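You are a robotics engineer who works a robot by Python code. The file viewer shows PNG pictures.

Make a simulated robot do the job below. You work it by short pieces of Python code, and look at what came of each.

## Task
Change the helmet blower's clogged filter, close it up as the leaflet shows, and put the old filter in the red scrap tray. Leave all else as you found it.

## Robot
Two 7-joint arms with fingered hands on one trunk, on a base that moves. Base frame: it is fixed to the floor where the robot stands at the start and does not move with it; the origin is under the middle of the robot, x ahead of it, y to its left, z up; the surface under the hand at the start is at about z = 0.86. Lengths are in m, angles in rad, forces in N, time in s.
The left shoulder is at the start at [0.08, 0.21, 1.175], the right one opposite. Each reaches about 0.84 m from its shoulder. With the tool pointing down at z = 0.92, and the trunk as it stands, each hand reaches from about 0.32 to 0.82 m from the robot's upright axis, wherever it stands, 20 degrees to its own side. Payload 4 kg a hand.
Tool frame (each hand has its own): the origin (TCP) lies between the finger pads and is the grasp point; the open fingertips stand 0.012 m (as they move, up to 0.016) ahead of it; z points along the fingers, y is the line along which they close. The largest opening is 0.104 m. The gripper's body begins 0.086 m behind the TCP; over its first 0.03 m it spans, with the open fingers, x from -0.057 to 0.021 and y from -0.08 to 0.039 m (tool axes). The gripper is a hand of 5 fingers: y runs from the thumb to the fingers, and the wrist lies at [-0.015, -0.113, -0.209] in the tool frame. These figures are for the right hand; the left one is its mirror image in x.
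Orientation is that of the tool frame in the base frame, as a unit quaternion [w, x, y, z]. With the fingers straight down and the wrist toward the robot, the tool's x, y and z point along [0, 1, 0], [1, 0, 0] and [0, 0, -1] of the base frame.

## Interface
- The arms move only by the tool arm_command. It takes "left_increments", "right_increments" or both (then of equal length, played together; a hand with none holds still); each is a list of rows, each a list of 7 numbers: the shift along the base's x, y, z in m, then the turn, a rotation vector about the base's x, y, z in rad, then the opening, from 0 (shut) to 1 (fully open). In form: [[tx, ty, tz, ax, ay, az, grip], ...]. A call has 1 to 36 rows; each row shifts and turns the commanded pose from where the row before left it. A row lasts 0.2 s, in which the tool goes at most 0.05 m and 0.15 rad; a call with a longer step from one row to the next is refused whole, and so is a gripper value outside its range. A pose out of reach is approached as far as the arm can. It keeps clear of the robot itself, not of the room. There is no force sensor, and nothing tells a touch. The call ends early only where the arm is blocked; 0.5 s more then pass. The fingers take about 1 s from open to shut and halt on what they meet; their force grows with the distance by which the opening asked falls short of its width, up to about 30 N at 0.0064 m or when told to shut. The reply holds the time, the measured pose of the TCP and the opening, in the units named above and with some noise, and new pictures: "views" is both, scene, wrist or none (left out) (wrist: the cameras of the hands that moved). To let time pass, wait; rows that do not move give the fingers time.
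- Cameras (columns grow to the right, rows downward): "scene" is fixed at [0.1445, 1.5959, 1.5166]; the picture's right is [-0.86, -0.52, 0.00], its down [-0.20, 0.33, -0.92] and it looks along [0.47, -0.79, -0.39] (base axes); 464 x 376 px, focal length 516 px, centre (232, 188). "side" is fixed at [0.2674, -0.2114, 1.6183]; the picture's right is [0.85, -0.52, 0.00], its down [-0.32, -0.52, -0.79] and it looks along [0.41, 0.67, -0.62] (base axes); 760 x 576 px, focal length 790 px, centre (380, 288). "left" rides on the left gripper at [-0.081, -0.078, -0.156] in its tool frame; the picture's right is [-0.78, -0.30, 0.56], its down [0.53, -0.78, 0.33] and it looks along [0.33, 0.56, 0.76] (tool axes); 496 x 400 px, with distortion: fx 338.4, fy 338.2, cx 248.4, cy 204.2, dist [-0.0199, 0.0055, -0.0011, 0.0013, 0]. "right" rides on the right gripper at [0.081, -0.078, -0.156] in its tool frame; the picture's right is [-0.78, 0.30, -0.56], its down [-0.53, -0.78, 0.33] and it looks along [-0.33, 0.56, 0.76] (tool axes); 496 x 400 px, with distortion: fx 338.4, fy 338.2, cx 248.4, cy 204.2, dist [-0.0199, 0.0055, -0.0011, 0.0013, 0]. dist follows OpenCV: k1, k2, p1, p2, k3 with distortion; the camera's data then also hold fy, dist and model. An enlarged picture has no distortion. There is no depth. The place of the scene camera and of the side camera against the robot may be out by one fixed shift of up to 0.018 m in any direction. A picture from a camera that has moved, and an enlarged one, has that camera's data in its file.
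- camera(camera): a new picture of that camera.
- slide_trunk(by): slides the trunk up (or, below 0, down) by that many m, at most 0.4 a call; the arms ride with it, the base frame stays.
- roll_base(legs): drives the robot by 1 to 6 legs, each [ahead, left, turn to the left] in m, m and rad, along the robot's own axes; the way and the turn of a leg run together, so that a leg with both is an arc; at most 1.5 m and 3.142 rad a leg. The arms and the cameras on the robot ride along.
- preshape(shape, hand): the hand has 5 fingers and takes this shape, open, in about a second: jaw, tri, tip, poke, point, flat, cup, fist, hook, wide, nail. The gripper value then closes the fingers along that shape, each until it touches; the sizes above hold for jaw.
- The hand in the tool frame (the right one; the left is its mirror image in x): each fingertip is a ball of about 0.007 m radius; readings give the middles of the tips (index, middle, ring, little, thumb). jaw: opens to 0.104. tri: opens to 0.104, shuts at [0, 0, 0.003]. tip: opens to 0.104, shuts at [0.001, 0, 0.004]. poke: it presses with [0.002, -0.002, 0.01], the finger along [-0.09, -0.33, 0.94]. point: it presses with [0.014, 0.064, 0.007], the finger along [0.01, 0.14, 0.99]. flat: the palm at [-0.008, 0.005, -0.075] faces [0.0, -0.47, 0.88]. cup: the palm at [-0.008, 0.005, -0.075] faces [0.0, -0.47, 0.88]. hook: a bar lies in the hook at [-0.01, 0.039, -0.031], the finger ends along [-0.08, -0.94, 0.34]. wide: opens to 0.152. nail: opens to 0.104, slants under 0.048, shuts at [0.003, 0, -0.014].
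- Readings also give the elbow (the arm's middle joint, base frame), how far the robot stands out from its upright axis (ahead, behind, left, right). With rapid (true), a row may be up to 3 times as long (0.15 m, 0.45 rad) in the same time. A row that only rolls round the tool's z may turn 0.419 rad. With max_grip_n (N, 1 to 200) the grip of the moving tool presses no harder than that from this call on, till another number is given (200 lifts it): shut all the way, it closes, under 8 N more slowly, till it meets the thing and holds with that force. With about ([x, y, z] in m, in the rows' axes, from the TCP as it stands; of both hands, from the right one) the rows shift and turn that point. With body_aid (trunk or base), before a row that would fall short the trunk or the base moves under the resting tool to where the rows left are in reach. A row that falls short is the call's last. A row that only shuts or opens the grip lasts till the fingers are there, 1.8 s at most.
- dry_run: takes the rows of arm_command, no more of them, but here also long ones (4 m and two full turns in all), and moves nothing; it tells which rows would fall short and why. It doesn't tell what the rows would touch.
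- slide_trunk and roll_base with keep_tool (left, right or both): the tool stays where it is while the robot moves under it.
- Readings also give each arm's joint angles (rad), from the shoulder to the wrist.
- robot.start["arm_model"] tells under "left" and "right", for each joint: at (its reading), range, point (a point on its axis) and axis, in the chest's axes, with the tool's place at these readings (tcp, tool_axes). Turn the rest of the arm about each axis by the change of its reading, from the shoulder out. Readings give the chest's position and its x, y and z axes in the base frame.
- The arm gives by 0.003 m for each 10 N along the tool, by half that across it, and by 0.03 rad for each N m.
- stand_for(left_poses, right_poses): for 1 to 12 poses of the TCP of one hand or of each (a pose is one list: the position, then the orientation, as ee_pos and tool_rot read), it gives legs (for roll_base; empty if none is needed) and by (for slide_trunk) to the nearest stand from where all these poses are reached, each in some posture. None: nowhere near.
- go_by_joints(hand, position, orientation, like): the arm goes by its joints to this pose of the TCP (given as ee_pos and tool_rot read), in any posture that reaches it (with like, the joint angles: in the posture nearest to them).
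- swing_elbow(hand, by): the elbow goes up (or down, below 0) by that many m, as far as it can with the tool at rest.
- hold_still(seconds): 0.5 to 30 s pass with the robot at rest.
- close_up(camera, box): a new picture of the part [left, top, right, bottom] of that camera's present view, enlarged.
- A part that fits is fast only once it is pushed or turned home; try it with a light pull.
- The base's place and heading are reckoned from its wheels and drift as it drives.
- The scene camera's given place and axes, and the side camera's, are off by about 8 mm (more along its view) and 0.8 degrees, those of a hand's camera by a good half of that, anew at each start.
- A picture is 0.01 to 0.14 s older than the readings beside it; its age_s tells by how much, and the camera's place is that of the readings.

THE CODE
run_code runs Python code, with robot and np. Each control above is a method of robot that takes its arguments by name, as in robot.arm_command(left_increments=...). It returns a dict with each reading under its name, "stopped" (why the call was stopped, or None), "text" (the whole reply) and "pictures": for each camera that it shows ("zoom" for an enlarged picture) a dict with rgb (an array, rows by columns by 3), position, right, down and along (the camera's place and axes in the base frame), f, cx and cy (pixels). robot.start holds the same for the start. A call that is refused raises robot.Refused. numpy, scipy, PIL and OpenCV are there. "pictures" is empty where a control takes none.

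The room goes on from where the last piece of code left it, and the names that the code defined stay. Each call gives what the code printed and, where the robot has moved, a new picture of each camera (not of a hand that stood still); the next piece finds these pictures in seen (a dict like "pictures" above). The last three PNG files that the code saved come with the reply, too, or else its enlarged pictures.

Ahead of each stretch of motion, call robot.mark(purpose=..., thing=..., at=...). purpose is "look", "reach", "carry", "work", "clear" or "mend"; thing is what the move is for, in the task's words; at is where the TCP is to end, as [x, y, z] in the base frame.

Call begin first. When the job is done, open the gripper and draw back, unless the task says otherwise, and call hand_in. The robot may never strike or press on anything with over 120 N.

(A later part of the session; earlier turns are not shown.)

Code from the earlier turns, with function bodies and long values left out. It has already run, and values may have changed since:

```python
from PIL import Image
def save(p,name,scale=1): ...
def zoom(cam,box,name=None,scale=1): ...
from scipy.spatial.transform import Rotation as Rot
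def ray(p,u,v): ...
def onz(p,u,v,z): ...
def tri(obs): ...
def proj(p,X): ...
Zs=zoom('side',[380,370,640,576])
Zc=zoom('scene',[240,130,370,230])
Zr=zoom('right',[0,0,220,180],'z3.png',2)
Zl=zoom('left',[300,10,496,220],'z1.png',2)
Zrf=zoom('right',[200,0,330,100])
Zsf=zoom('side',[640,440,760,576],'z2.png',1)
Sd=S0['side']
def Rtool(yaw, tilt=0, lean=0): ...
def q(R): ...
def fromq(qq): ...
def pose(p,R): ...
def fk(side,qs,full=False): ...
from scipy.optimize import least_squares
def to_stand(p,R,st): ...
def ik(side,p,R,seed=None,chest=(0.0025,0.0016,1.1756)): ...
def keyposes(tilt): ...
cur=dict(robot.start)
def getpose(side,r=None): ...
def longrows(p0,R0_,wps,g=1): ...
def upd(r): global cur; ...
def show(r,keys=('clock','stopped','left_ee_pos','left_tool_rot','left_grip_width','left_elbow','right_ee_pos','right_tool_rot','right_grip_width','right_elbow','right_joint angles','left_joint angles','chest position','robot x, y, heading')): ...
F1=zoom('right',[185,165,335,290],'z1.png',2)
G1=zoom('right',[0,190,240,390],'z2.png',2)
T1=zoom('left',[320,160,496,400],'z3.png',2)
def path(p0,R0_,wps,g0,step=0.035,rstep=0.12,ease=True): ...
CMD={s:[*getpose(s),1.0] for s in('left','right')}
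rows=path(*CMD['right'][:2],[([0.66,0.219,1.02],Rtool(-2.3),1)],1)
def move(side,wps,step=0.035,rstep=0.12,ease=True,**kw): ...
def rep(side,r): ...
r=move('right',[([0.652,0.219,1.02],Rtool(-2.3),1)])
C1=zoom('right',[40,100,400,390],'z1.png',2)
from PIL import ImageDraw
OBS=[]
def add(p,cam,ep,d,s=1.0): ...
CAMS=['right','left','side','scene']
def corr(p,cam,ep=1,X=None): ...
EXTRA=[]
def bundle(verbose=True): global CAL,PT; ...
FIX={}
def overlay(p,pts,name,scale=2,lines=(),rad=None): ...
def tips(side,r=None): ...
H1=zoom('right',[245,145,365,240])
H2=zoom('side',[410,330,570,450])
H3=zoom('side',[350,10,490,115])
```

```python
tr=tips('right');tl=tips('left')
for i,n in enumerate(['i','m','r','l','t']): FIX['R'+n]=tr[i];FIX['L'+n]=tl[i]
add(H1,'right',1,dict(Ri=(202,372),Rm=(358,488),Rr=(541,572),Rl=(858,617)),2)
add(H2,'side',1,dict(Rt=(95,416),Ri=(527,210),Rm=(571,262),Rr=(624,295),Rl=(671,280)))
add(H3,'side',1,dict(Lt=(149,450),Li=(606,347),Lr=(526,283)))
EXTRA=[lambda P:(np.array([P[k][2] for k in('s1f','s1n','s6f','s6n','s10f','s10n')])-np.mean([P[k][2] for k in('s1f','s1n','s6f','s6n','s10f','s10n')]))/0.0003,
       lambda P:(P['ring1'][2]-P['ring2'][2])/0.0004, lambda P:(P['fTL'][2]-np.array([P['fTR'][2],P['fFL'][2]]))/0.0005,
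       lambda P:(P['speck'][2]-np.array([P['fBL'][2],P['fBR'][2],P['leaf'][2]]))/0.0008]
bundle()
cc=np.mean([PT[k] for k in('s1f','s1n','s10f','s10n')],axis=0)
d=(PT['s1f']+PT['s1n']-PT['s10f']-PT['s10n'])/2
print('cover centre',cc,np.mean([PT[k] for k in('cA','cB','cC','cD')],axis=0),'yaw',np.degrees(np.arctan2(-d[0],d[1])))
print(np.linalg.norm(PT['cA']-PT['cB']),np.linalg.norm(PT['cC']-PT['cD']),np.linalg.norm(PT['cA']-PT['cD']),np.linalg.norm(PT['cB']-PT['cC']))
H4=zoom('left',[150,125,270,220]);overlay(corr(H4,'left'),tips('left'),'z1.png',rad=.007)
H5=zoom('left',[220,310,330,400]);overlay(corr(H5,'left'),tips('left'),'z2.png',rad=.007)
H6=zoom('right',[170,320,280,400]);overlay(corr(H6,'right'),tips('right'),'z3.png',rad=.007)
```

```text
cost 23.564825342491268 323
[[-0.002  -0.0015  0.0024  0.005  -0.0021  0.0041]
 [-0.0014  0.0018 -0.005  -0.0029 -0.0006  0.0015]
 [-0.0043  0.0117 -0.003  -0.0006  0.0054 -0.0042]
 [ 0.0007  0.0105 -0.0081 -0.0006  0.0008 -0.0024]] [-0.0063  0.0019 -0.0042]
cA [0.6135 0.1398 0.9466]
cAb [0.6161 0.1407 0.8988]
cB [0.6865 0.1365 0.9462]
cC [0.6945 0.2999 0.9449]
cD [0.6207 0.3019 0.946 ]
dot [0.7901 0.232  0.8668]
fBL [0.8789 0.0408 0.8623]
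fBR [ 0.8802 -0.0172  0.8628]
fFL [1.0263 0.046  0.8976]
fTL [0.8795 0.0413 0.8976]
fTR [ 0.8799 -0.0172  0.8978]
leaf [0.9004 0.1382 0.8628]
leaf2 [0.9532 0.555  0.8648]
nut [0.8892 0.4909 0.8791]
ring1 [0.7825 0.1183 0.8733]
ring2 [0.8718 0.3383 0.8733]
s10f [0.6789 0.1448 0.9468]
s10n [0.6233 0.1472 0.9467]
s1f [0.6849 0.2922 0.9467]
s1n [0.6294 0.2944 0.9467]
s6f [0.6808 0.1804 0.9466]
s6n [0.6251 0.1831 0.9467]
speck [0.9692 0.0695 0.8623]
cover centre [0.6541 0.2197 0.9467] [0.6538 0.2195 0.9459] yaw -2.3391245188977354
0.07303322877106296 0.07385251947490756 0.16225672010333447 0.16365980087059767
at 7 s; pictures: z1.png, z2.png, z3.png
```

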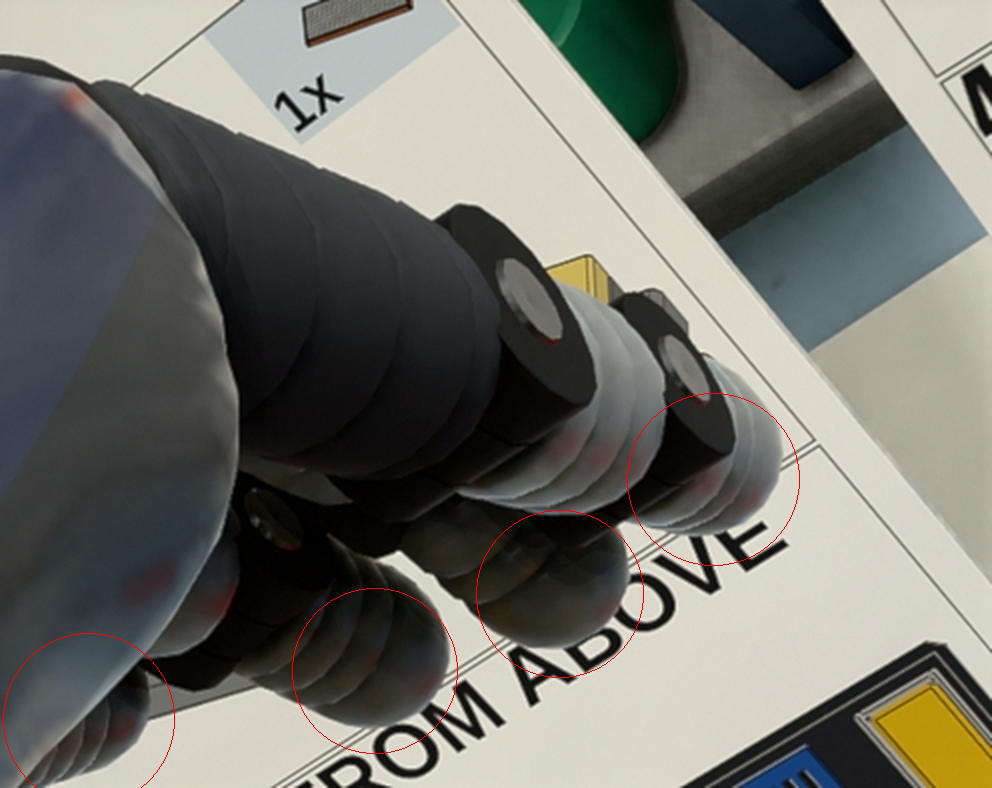

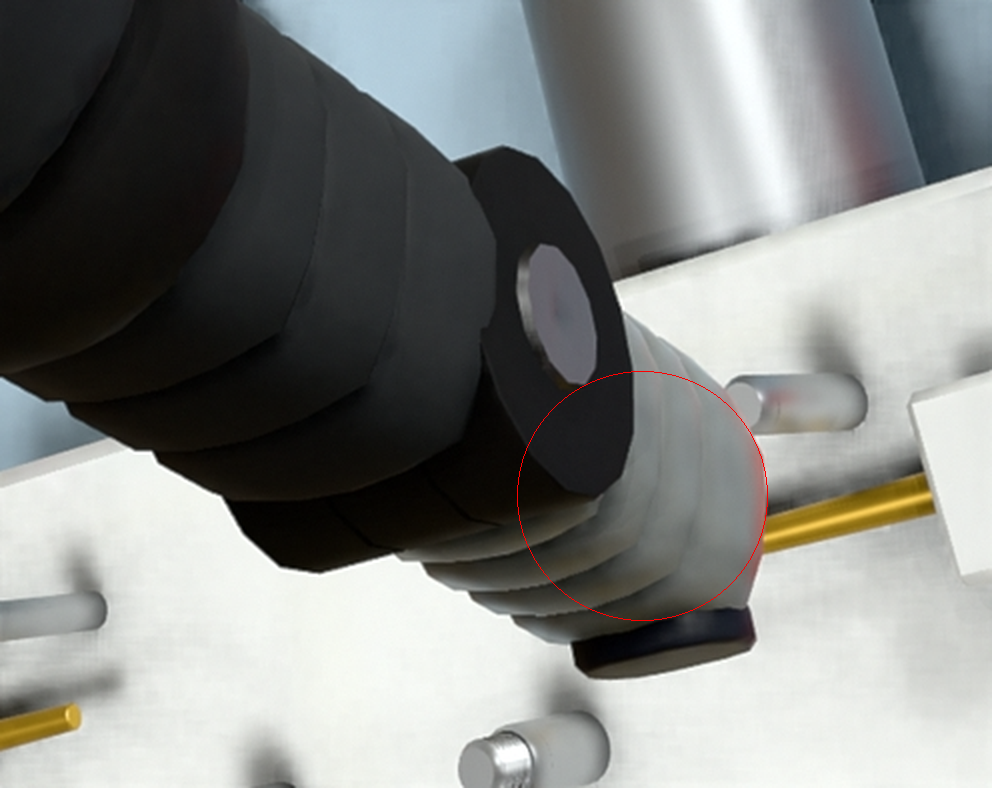

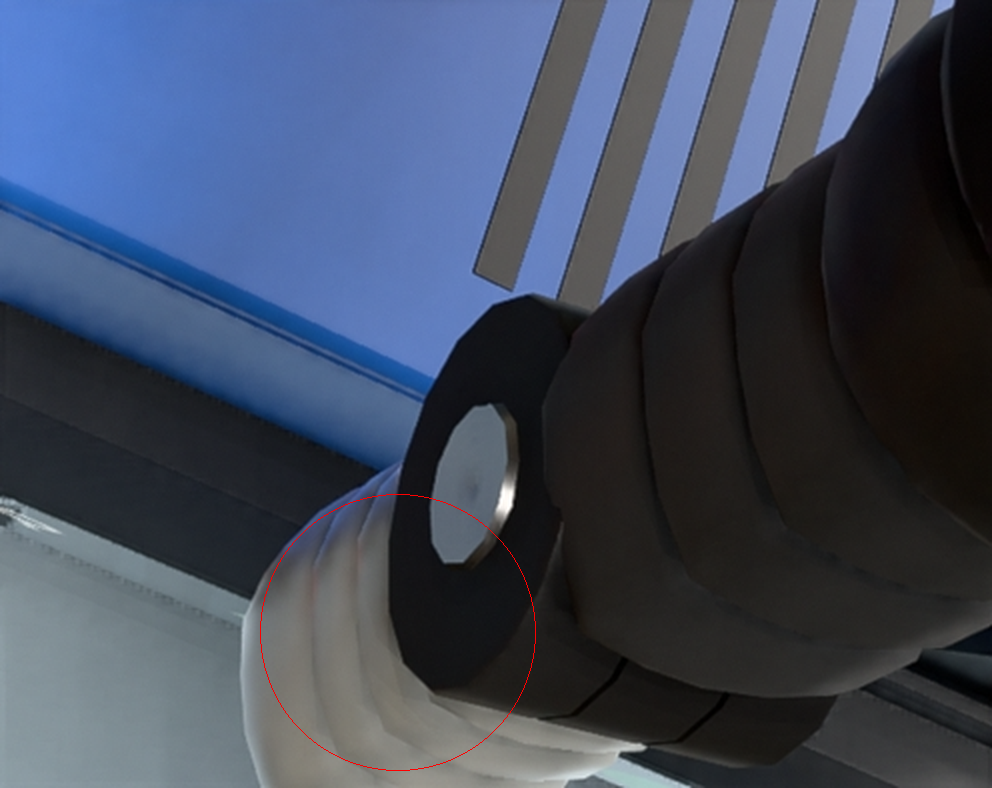

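```python
add(H4,'left',1,dict(Li=(695,450),Lm=(546,565),Lr=(367,642),Ll=(66,690)),2);add(H5,'left',1,dict(Lt=(635,497)),2)
bundle(False)
cc=np.mean([PT[k] for k in('s1f','s1n','s10f','s10n')],axis=0);print(cc,CAL[:24].reshape(4,6))
B0=zoom('scene',[280,145,370,218])
robot.mark(purpose='reach',thing="helmet blower's cover",at=[0.654,0.2200,0.927])
r=move('right',[([0.6542,0.2205,0.927],Rtool(-2.2),1)],step=0.03)
C2=zoom('right',[0,60,440,400],'z1.png',2)
```

```text
[0.6544 0.2198 0.9461] [[-0.0024 -0.0013  0.0027  0.0057 -0.0012  0.0037]
 [-0.001   0.0036 -0.0029 -0.0015  0.0007 -0.0016]
 [-0.0045  0.0112 -0.003  -0.0015  0.0057 -0.005 ]
 [ 0.0019  0.0123 -0.0064  0.0005 -0.     -0.0016]]
right t 8.6 stopped None pos [0.6527 0.2181 0.928 ] err mm [-1.5 -2.4  1. ] rot err deg [ 0.1651  0.1589 -0.3929] w 0.1036 elbow [0.3514, 0.0364, 0.976] q [-1.45, 0.34, 0.606, 1.805, -0.667, -1.595, 0.686]
at 9 s; pictures: scene, right, side, z1.png
```

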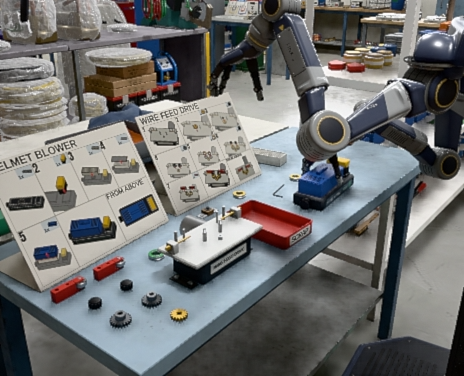

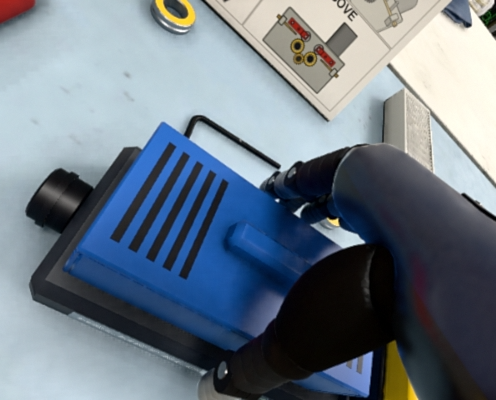

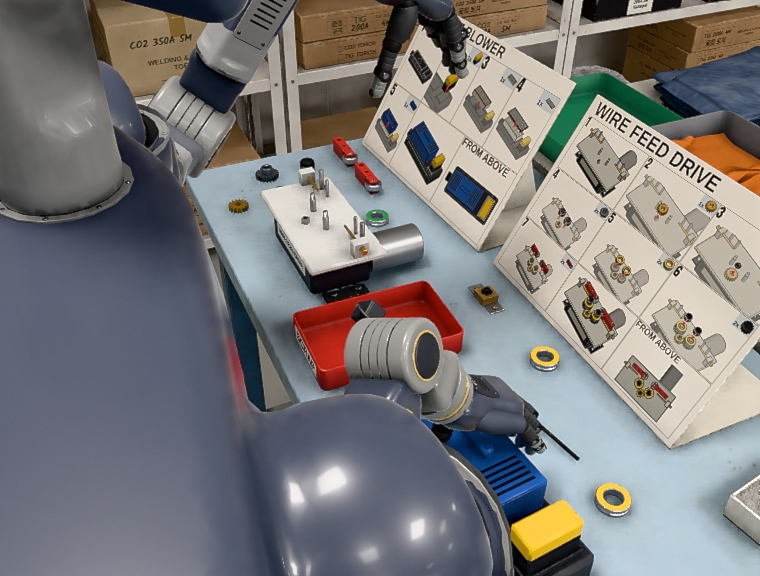

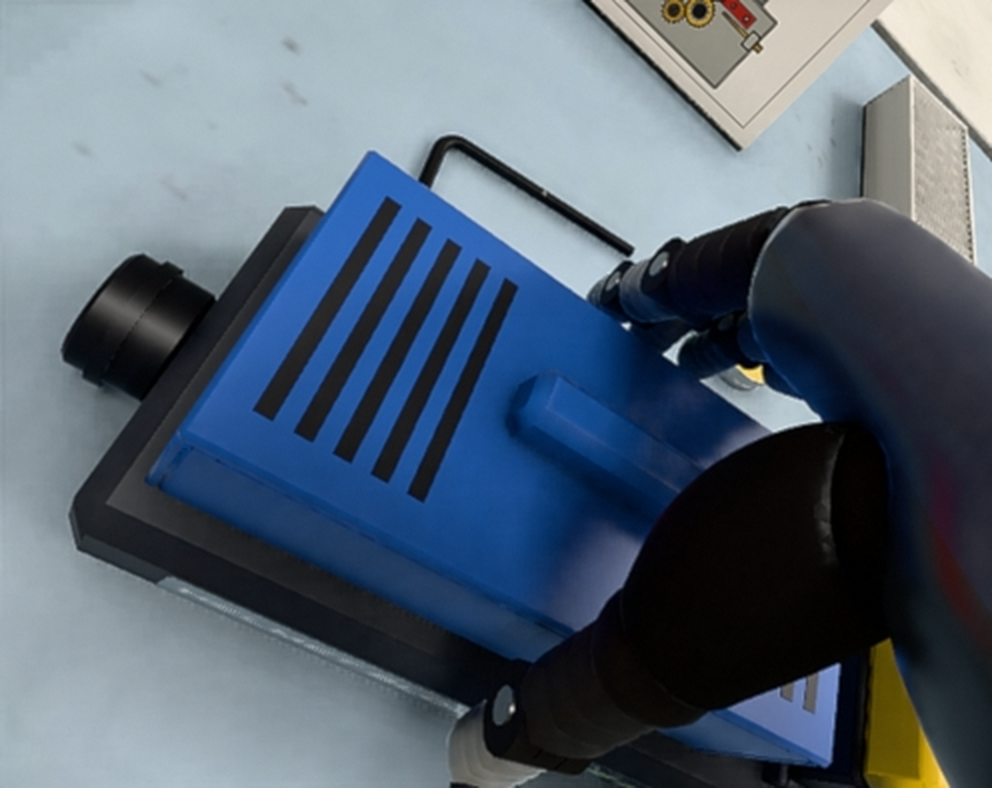

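```python
add(C2,'right',1,dict(dot=(544,193),leaf=(740,150),cC=(371,150),cD=(180,432),s1f=(386,196),s1n=(253,409),fFL=(912,75),cDb=(149,483)),2)
bundle(False)
cc=np.mean([PT[k] for k in('s1f','s1n','s10f','s10n')],axis=0);print(cc,PT['speck'],CAL[:6])
def rows(side,lst,**kw):
    """lst of (dx,dy,dz,grip)"""
    rr=[[float(a[0]),float(a[1]),float(a[2]),0,0,0,float(a[3])] for a in lst]
    r=upd(robot.arm_command(**{side+'_increments':rr},**kw))
    CMD[side][0]=CMD[side][0]+np.sum([a[:3] for a in lst],axis=0);CMD[side][2]=lst[-1][3]
    rep(side,r);return r
r=rows('right',[(0.001,0.001,0,0.85),(0,0,0,0.6)])
print(r['right_fingertips'])
COVER_GRIP=dict(meas=getpose('right'),cmd=list(CMD['right']))
C3=zoom('right',[0,60,440,400])
robot.mark(purpose='work',thing="helmet blower's cover",at=[0.654,0.22,0.936])
r=rows('right',[(0,0,0.002,0.6),(0,0,0.003,0.6),(0,0,0.003,0.6)])
print(r['right_fingertips'])
C4=zoom('right',[0,60,440,400],'z1.png',2)
B1=zoom('scene',[280,145,370,218],'z2.png',2);save(B0,'z3.png',2)
```

```text
[0.6542 0.2199 0.9455] [0.9701 0.0693 0.8607] [-0.0019 -0.0015  0.0028  0.0049 -0.0031  0.0036]
right t 10.1 stopped None pos [0.6536 0.2196 0.9294] err mm [-1.6 -1.9  2.4] rot err deg [0.1682 0.3209 0.0932] w 0.0687 elbow [0.35, 0.033, 0.9786] q [-1.447, 0.342, 0.604, 1.803, -0.661, -1.592, 0.679]
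[[0.006, 0.043, 0.0037], [-0.0109, 0.0429, 0.003], [-0.0284, 0.043, 0.0007], [-0.0425, 0.0441, -0.0127], [0.0001, -0.041, 0.0027]]
right t 11.2 stopped None pos [0.6527 0.2188 0.9375] err mm [-2.5 -2.7  2.5] rot err deg [ 0.3241 -0.0062  0.2552] w 0.0687 elbow [0.3542, 0.0376, 0.9794] q [-1.443, 0.356, 0.599, 1.817, -0.668, -1.606, 0.665]
[[0.0051, 0.0413, 0.0043], [-0.0113, 0.0419, 0.0038], [-0.027, 0.0428, 0.0003], [-0.043, 0.0442, -0.013], [0.0007, -0.0405, 0.0035]]
at 11 s; pictures: scene, right, side, z1.png, z2.png, z3.png
```

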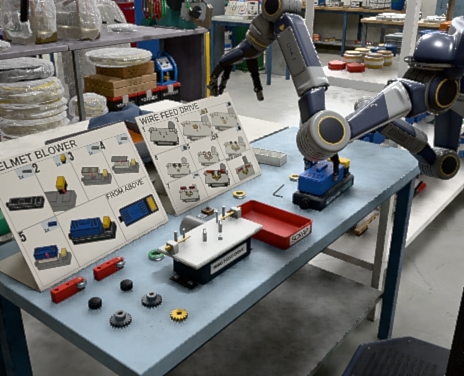

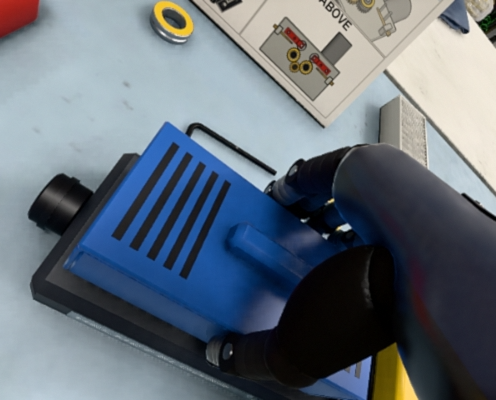

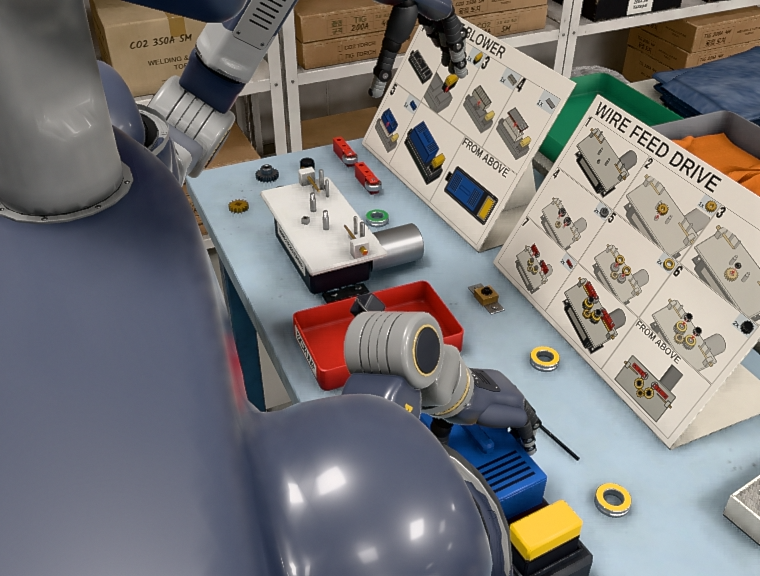

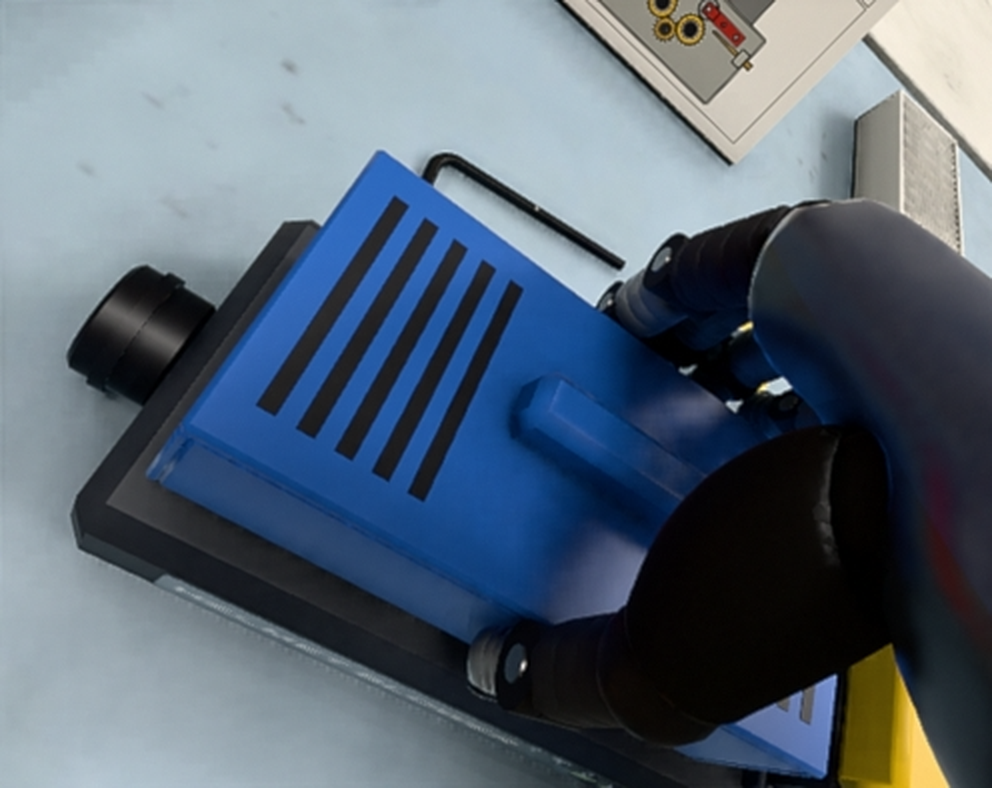

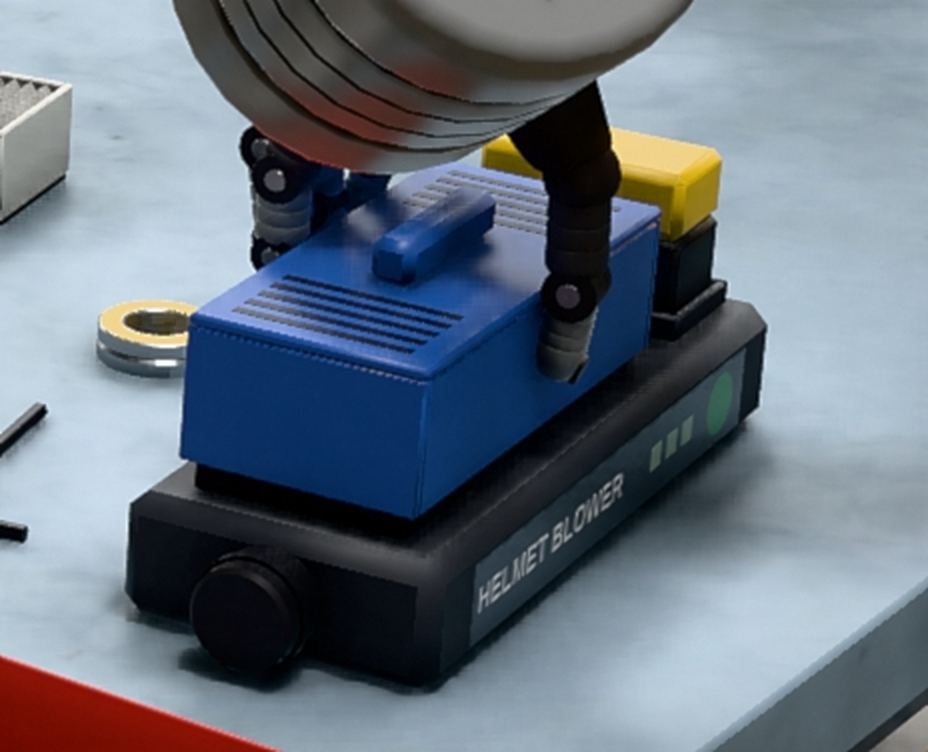

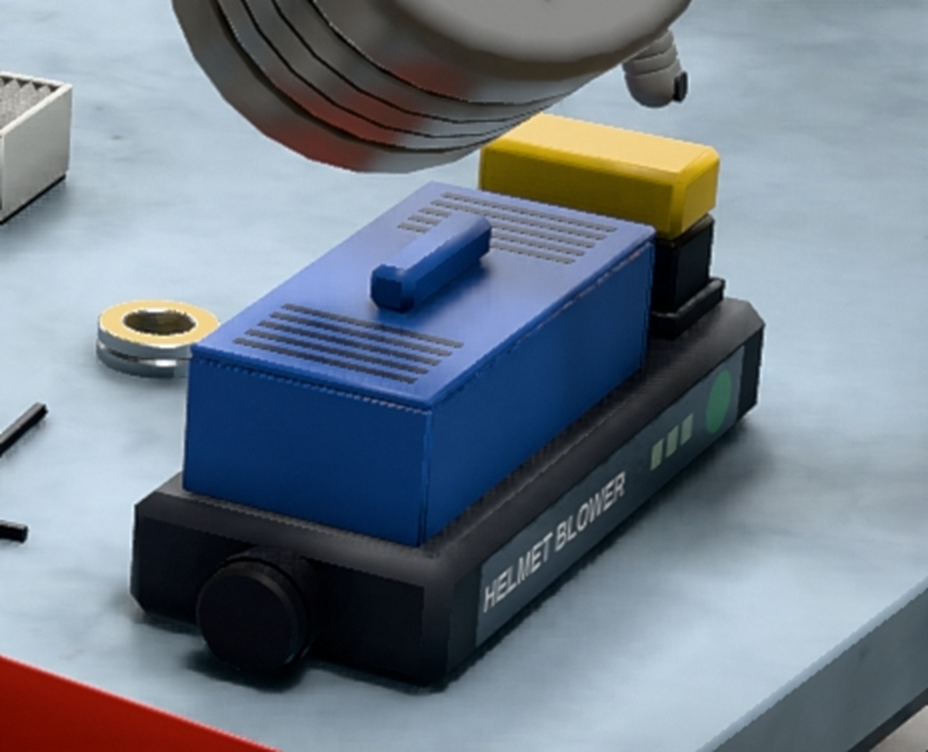

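```python
p=CMD['right'][0].copy()
dr=path(p,CMD['right'][1],[([p[0],p[1],1.015],Rtool(-2.2),.6),([0.70,-0.17,1.0],Rtool(-2.2),.6),([0.70,-0.17,0.892],Rtool(-2.2),.6)],.6)
print(robot.dry_run(right_increments=dr)['text'])
robot.mark(purpose='carry',thing="helmet blower's cover",at=[0.70,-0.17,0.893])
r=move('right',[([p[0]+0.001,p[1]+0.001,1.015],Rtool(-2.2),.6)],step=0.018)
B2=zoom('scene',[280,140,370,218],'z2.png',2)
C5=zoom('right',[0,60,440,400],'z1.png',2)
```

```text
every row is in reach
right fingertips at the last pose, as now bent (base frame): [[0.74, -0.168, 0.889], [0.74, -0.184, 0.889], [0.739, -0.2, 0.893], [0.74, -0.216, 0.906], [0.657, -0.169, 0.889]]
right t 13.0 stopped None pos [0.6554 0.2196 1.0167] err mm [-0.8 -2.9  1.7] rot err deg [0.3272 0.1558 0.0932] w 0.0677 elbow [0.3681, 0.0979, 1.0038] q [-1.395, 0.576, 0.56, 1.887, -0.794, -1.785, 0.461]
at 13 s; pictures: scene, right, side, z2.png, z1.png
```

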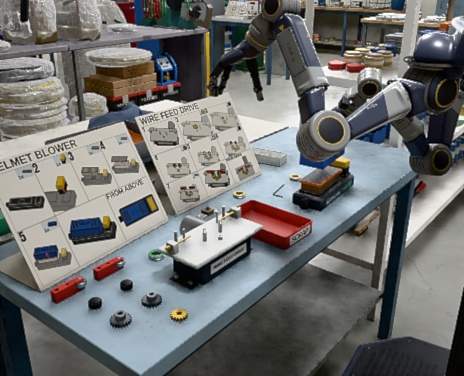

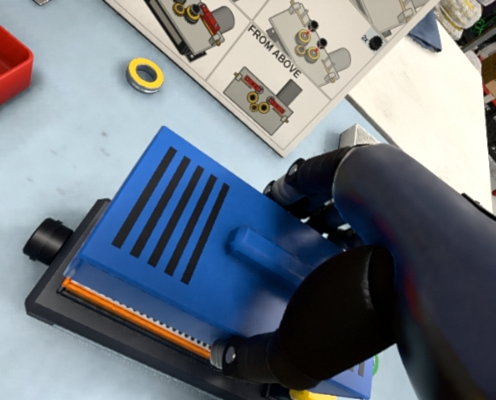

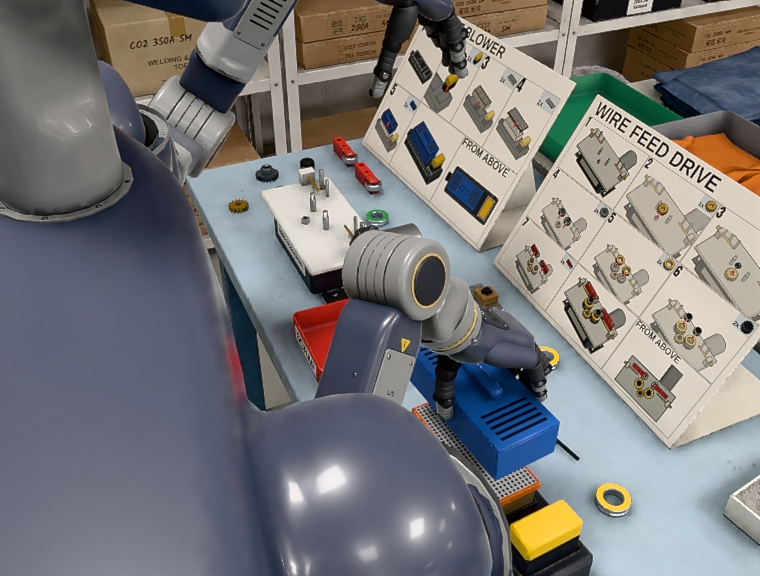

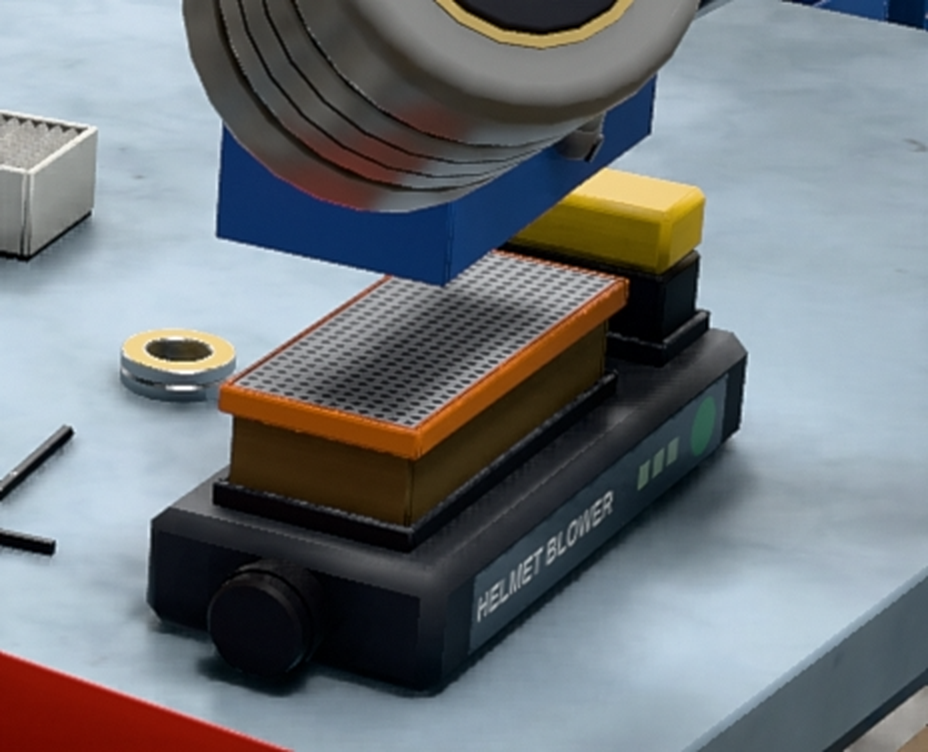

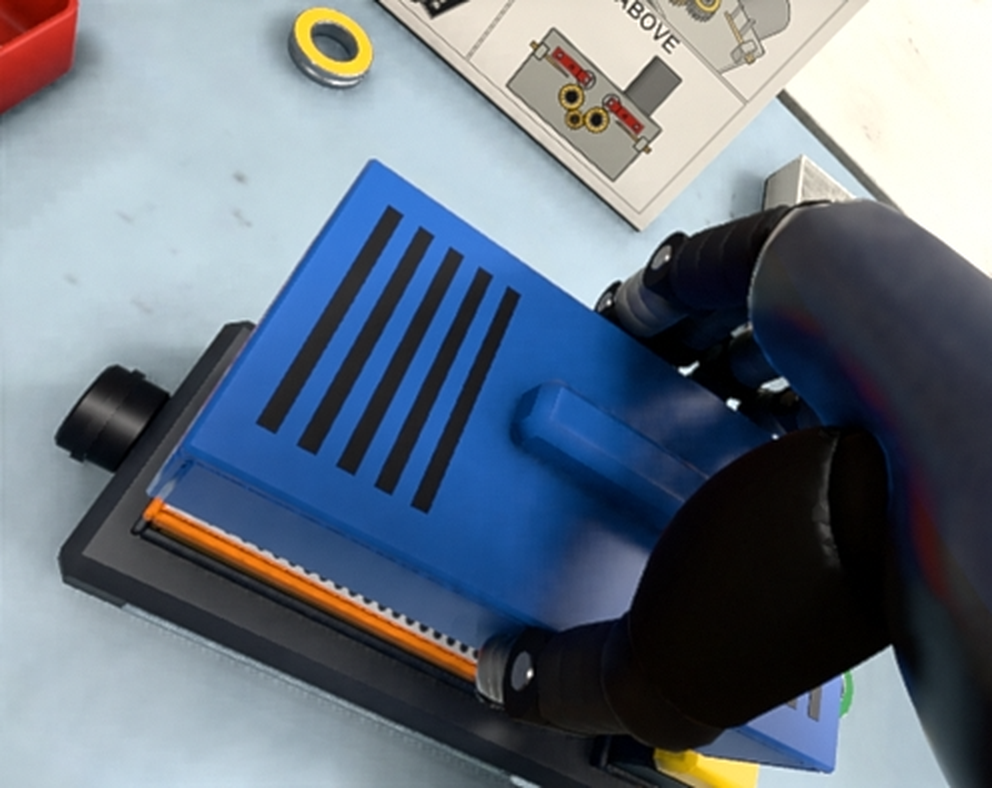

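```python
# cover model in its own frame (origin: centre of the top, x across, y along)
Rc0=Rot.from_euler('z',-2.3,degrees=True)
COV={k:Rc0.inv().apply(PT[k]-cc) for k in ('cA','cB','cC','cD','s1f','s1n','s6f','s6n','s10f','s10n','cDb','cAb') if k in PT}
for k in COV: print(k,COV[k])
def pnp(model,obs,p0,R0_,prior=None):
    def f(x):
        R=Rot.from_rotvec(x[3:])*R0_
        res=[(proj(p,x[:3]+R.apply(model[k] if isinstance(k,str) else k))-[u,v]) for p,k,u,v in obs]
        if prior is not None: res.append((x-np.r_[p0,0,0,0])/prior)
        return np.concatenate(res)
    s=least_squares(f,np.r_[p0,0,0,0],x_scale=0.001)
    return s.x[:3],Rot.from_rotvec(s.x[3:])*R0_,np.abs(s.fun).max()
def ob(p,cam,d,s=2): 
    pc=corr(p,cam);return [(pc,k,u/s,v/s) for k,(u,v) in d.items()]
pc_,Rc_,e=pnp(COV,ob(C5,'right',dict(cC=(372,158),cD=(182,446),s1f=(388,205),s1n=(257,422),cA=(836,769),cDb=(147,496))),cc+[0,0,.087],Rc0)
print(pc_,Rc_.as_euler('xyz',degrees=True),e,'rel TCP',pc_-getpose('right')[0])
```

```text
cA [-0.0372 -0.0814 -0.0004]
cB [ 0.036  -0.0818 -0.0008]
cC [ 0.0371  0.0818 -0.0019]
cD [-0.0368  0.0812 -0.0009]
s1f [ 0.0277  0.0738 -0.    ]
s1n [-0.0278  0.0737 -0.    ]
s6f [ 0.0283 -0.0382 -0.0001]
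s6n [-0.0275 -0.0376  0.    ]
s10f [ 0.028  -0.0738  0.0001]
s10n [-0.0278 -0.0736 -0.    ]
cAb [-0.0346 -0.0803 -0.0484]
Traceback (most recent call last):
  File "code20", line 16, in <module>
    pc_,Rc_,e=pnp(COV,ob(C5,'right',dict(cC=(372,158),cD=(182,446),s1f=(388,205),s1n=(257,422),cA=(836,769),cDb=(147,496))),cc+[0,0,.087],Rc0)
              ~~~^^^^^^^^^^^^^^^^^^^^^^^^^^^^^^^^^^^^^^^^^^^^^^^^^^^^^^^^^^^^^^^^^^^^^^^^^^^^^^^^^^^^^^^^^^^^^^^^^^^^^^^^^^^^^^^^^^^^^^^^^^^^^
  File "code20", line 12, in pnp
    s=least_squares(f,np.r_[p0,0,0,0],x_scale=0.001)
  File "code20", line 9, in f
    res=[(proj(p,x[:3]+R.apply(model[k] if isinstance(k,str) else k))-[u,v]) for p,k,u,v in obs]
                               ~~~~~^^^
KeyError: 'cDb'
at 13 s; pictures: none, as the robot has not moved
```

```python
COV.update(cA=np.array([-.0368,-.0815,-.0006]),cB=np.array([.0368,-.0815,-.0006]),cC=np.array([.0368,.0815,-.0006]),cD=np.array([-.0368,.0815,-.0006]),cDb=np.array([-.0358,.0805,-.0484]))
pc_,Rc_,e=pnp(COV,ob(C5,'right',dict(cC=(372,158),cD=(182,446),s1f=(388,205),s1n=(257,422),cA=(836,769),cDb=(147,496))),cc+[0,0,.087],Rc0)
print(pc_,Rc_.as_euler('xyz',degrees=True),e,'rel TCP',pc_-getpose('right')[0])
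pc_,Rc_,e=pnp(COV,ob(C2,'right',dict(cC=(371,150),cD=(180,432),s1f=(386,196),s1n=(253,409),cDb=(149,483),cA=(830,766))),cc,Rc0)
print(pc_,Rc_.as_euler('xyz',degrees=True),e)
print(cur['right_fingertips'])
```

```text
[0.6544 0.2198 1.0344] [ 0.8342  1.0918 -1.2858] 0.9778413111637008 rel TCP [-0.001   0.0002  0.0177]
[0.6537 0.2204 0.9451] [ 0.1334  0.521  -2.2269] 0.4653694466603042
[[0.0053, 0.0415, 0.0042], [-0.0113, 0.0419, 0.0038], [-0.027, 0.0428, 0.0003], [-0.0417, 0.0438, -0.0128], [-0.0007, -0.0425, 0.0026]]
at 13 s; pictures: none, as the robot has not moved
```

```python
robot.mark(purpose='carry',thing="helmet blower's cover",at=[0.70,-0.17,0.891])
r=move('right',[([0.675,0.03,1.015],Rtool(-2.2),.6),([0.695,-0.13,0.985],Rtool(-2.2),.6),([0.70,-0.17,0.935],Rtool(-2.2),.6),([0.70,-0.17,0.899],Rtool(-2.2),.6)],step=0.035)
C6=zoom('right',[0,60,440,400],'z1.png',2)
B3=zoom('scene',[290,105,400,190],'z2.png',2)
SS=zoom('side',[380,380,620,576],'z3.png',1.5)
```

```text
right t 17.3 stopped None pos [ 0.6987 -0.1715  0.9005] err mm [-1.3 -1.5  1.5] rot err deg [-0.0826 -0.0795  0.0932] w 0.0669 elbow [0.3816, -0.0106, 0.9696] q [-0.602, 0.182, 1.23, 1.943, 0.195, -1.464, -0.602]
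at 17 s; pictures: scene, right, side, z1.png, z2.png, z3.png
```

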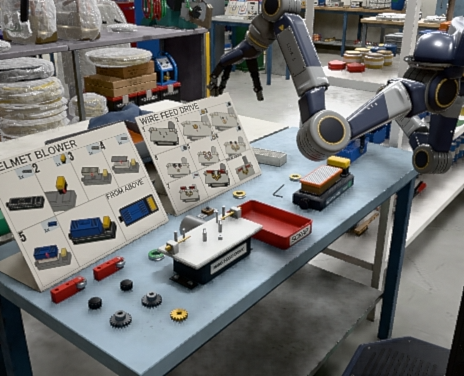

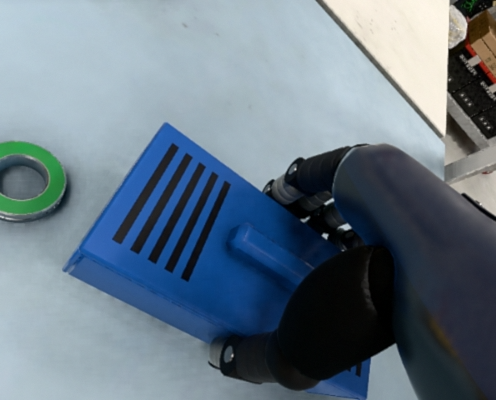

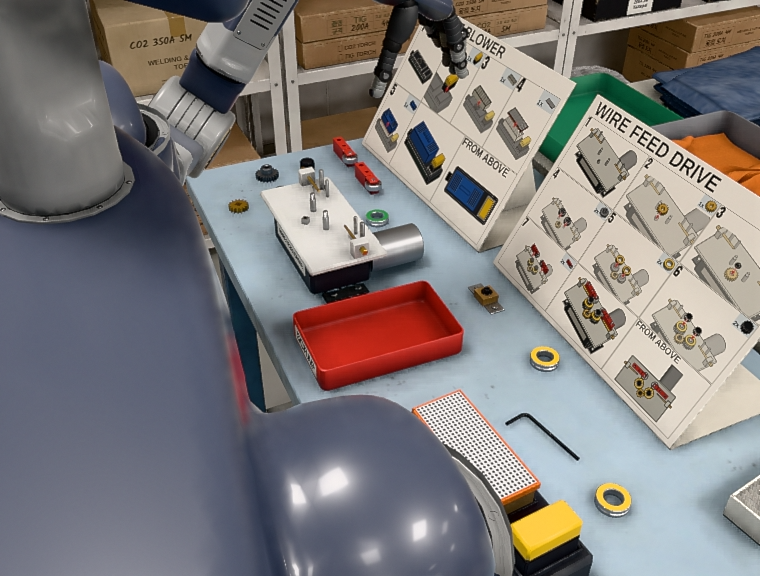

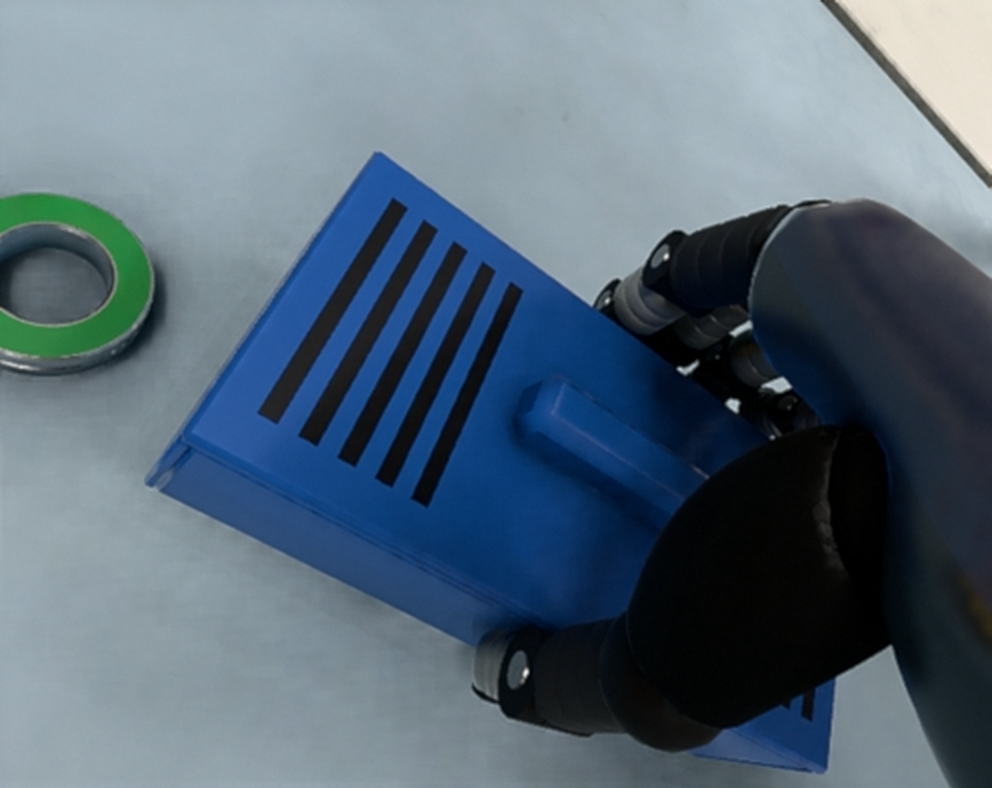

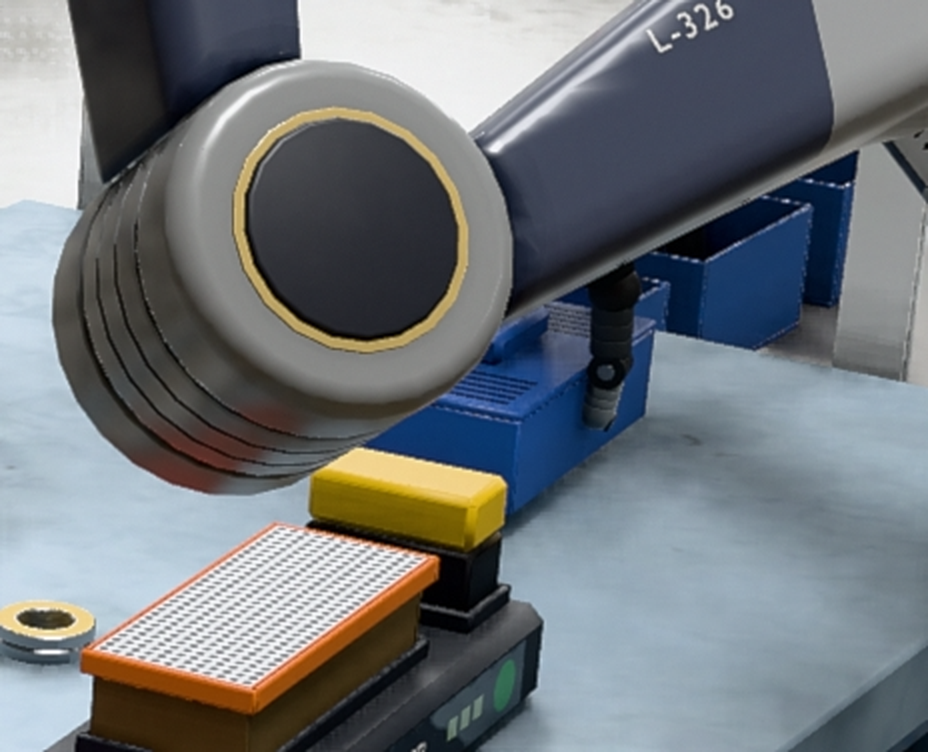

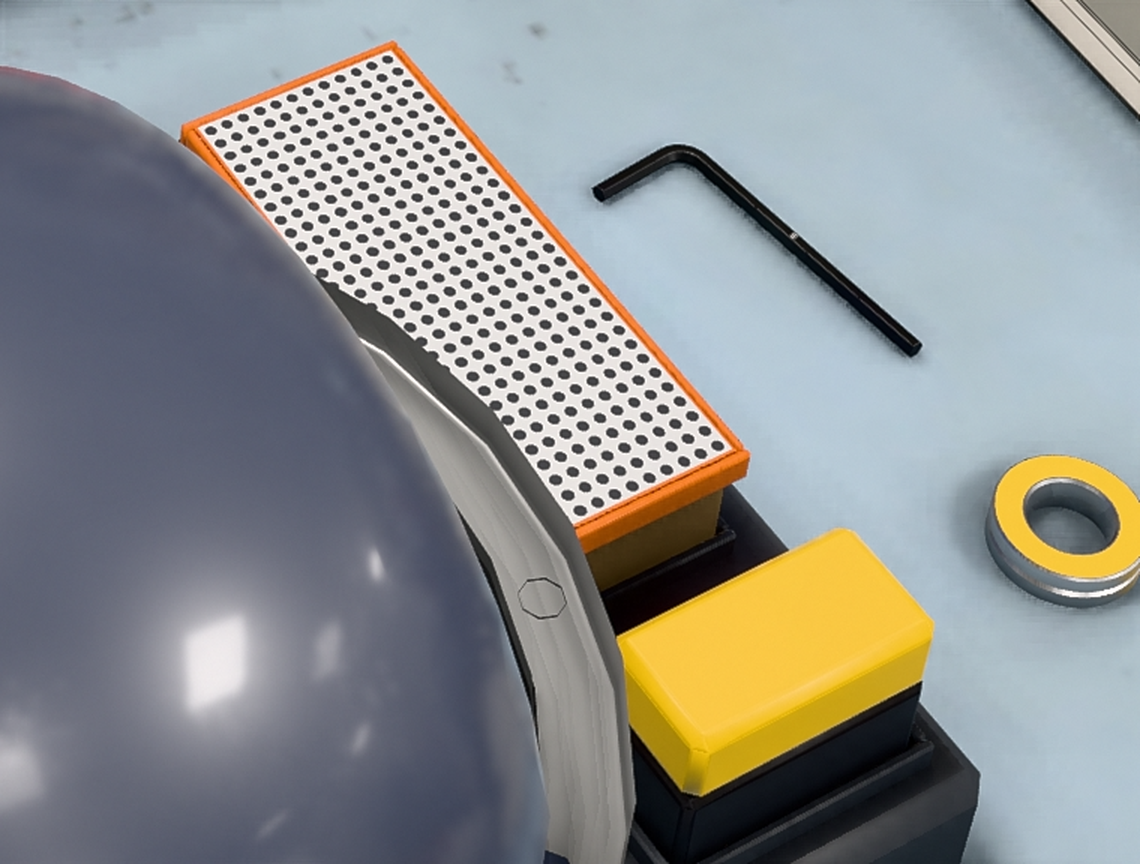

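```python
r=rows('right',[(0,0,-0.005,.6),(0,0,-0.003,.6),(0,0,-0.002,.6)])
robot.mark(purpose='clear',thing="helmet blower's cover",at=[0.70,-0.14,1.0])
r=rows('right',[(0,0,0,1.0)])
C7=zoom('right',[0,60,440,400],'z1.png',2);COVER_DOWN=dict(meas=getpose('right'),cmd=list(CMD['right']))
r=move('right',[([0.70,-0.17,0.955],Rtool(-2.2),1),([0.695,-0.14,1.0],Rtool(-2.2),1)],step=0.035)
C8=zoom('right',[0,60,440,400],'z2.png',2)
SC=zoom('scene',[280,150,370,218],'z3.png',2)
```

```text
right t 18.2 stopped None pos [ 0.6987 -0.1719  0.891 ] err mm [-1.3 -1.9  2. ] rot err deg [-0.0795  0.0826  0.0932] w 0.0671 elbow [0.3695, -0.0175, 0.966] q [-0.63, 0.141, 1.236, 1.922, 0.218, -1.422, -0.576]
right t 23.4 stopped None pos [ 0.6989 -0.1719  0.8909] err mm [-1.1 -1.9  1.9] rot err deg [-0.0826 -0.0795  0.0932] w 0.0988 elbow [0.3695, -0.0175, 0.966] q [-0.63, 0.14, 1.236, 1.922, 0.22, -1.421, -0.574]
right t 25.0 stopped None pos [ 0.6933 -0.1414  1.002 ] err mm [-1.7 -1.4  2. ] rot err deg [-0.2446 -0.0763  0.0932] w 0.0988 elbow [0.4648, 0.0251, 0.9918] q [-0.464, 0.489, 1.04, 2.15, -0.07, -1.843, -0.644]
at 25 s; pictures: scene, right, side, z1.png, z2.png, z3.png
```

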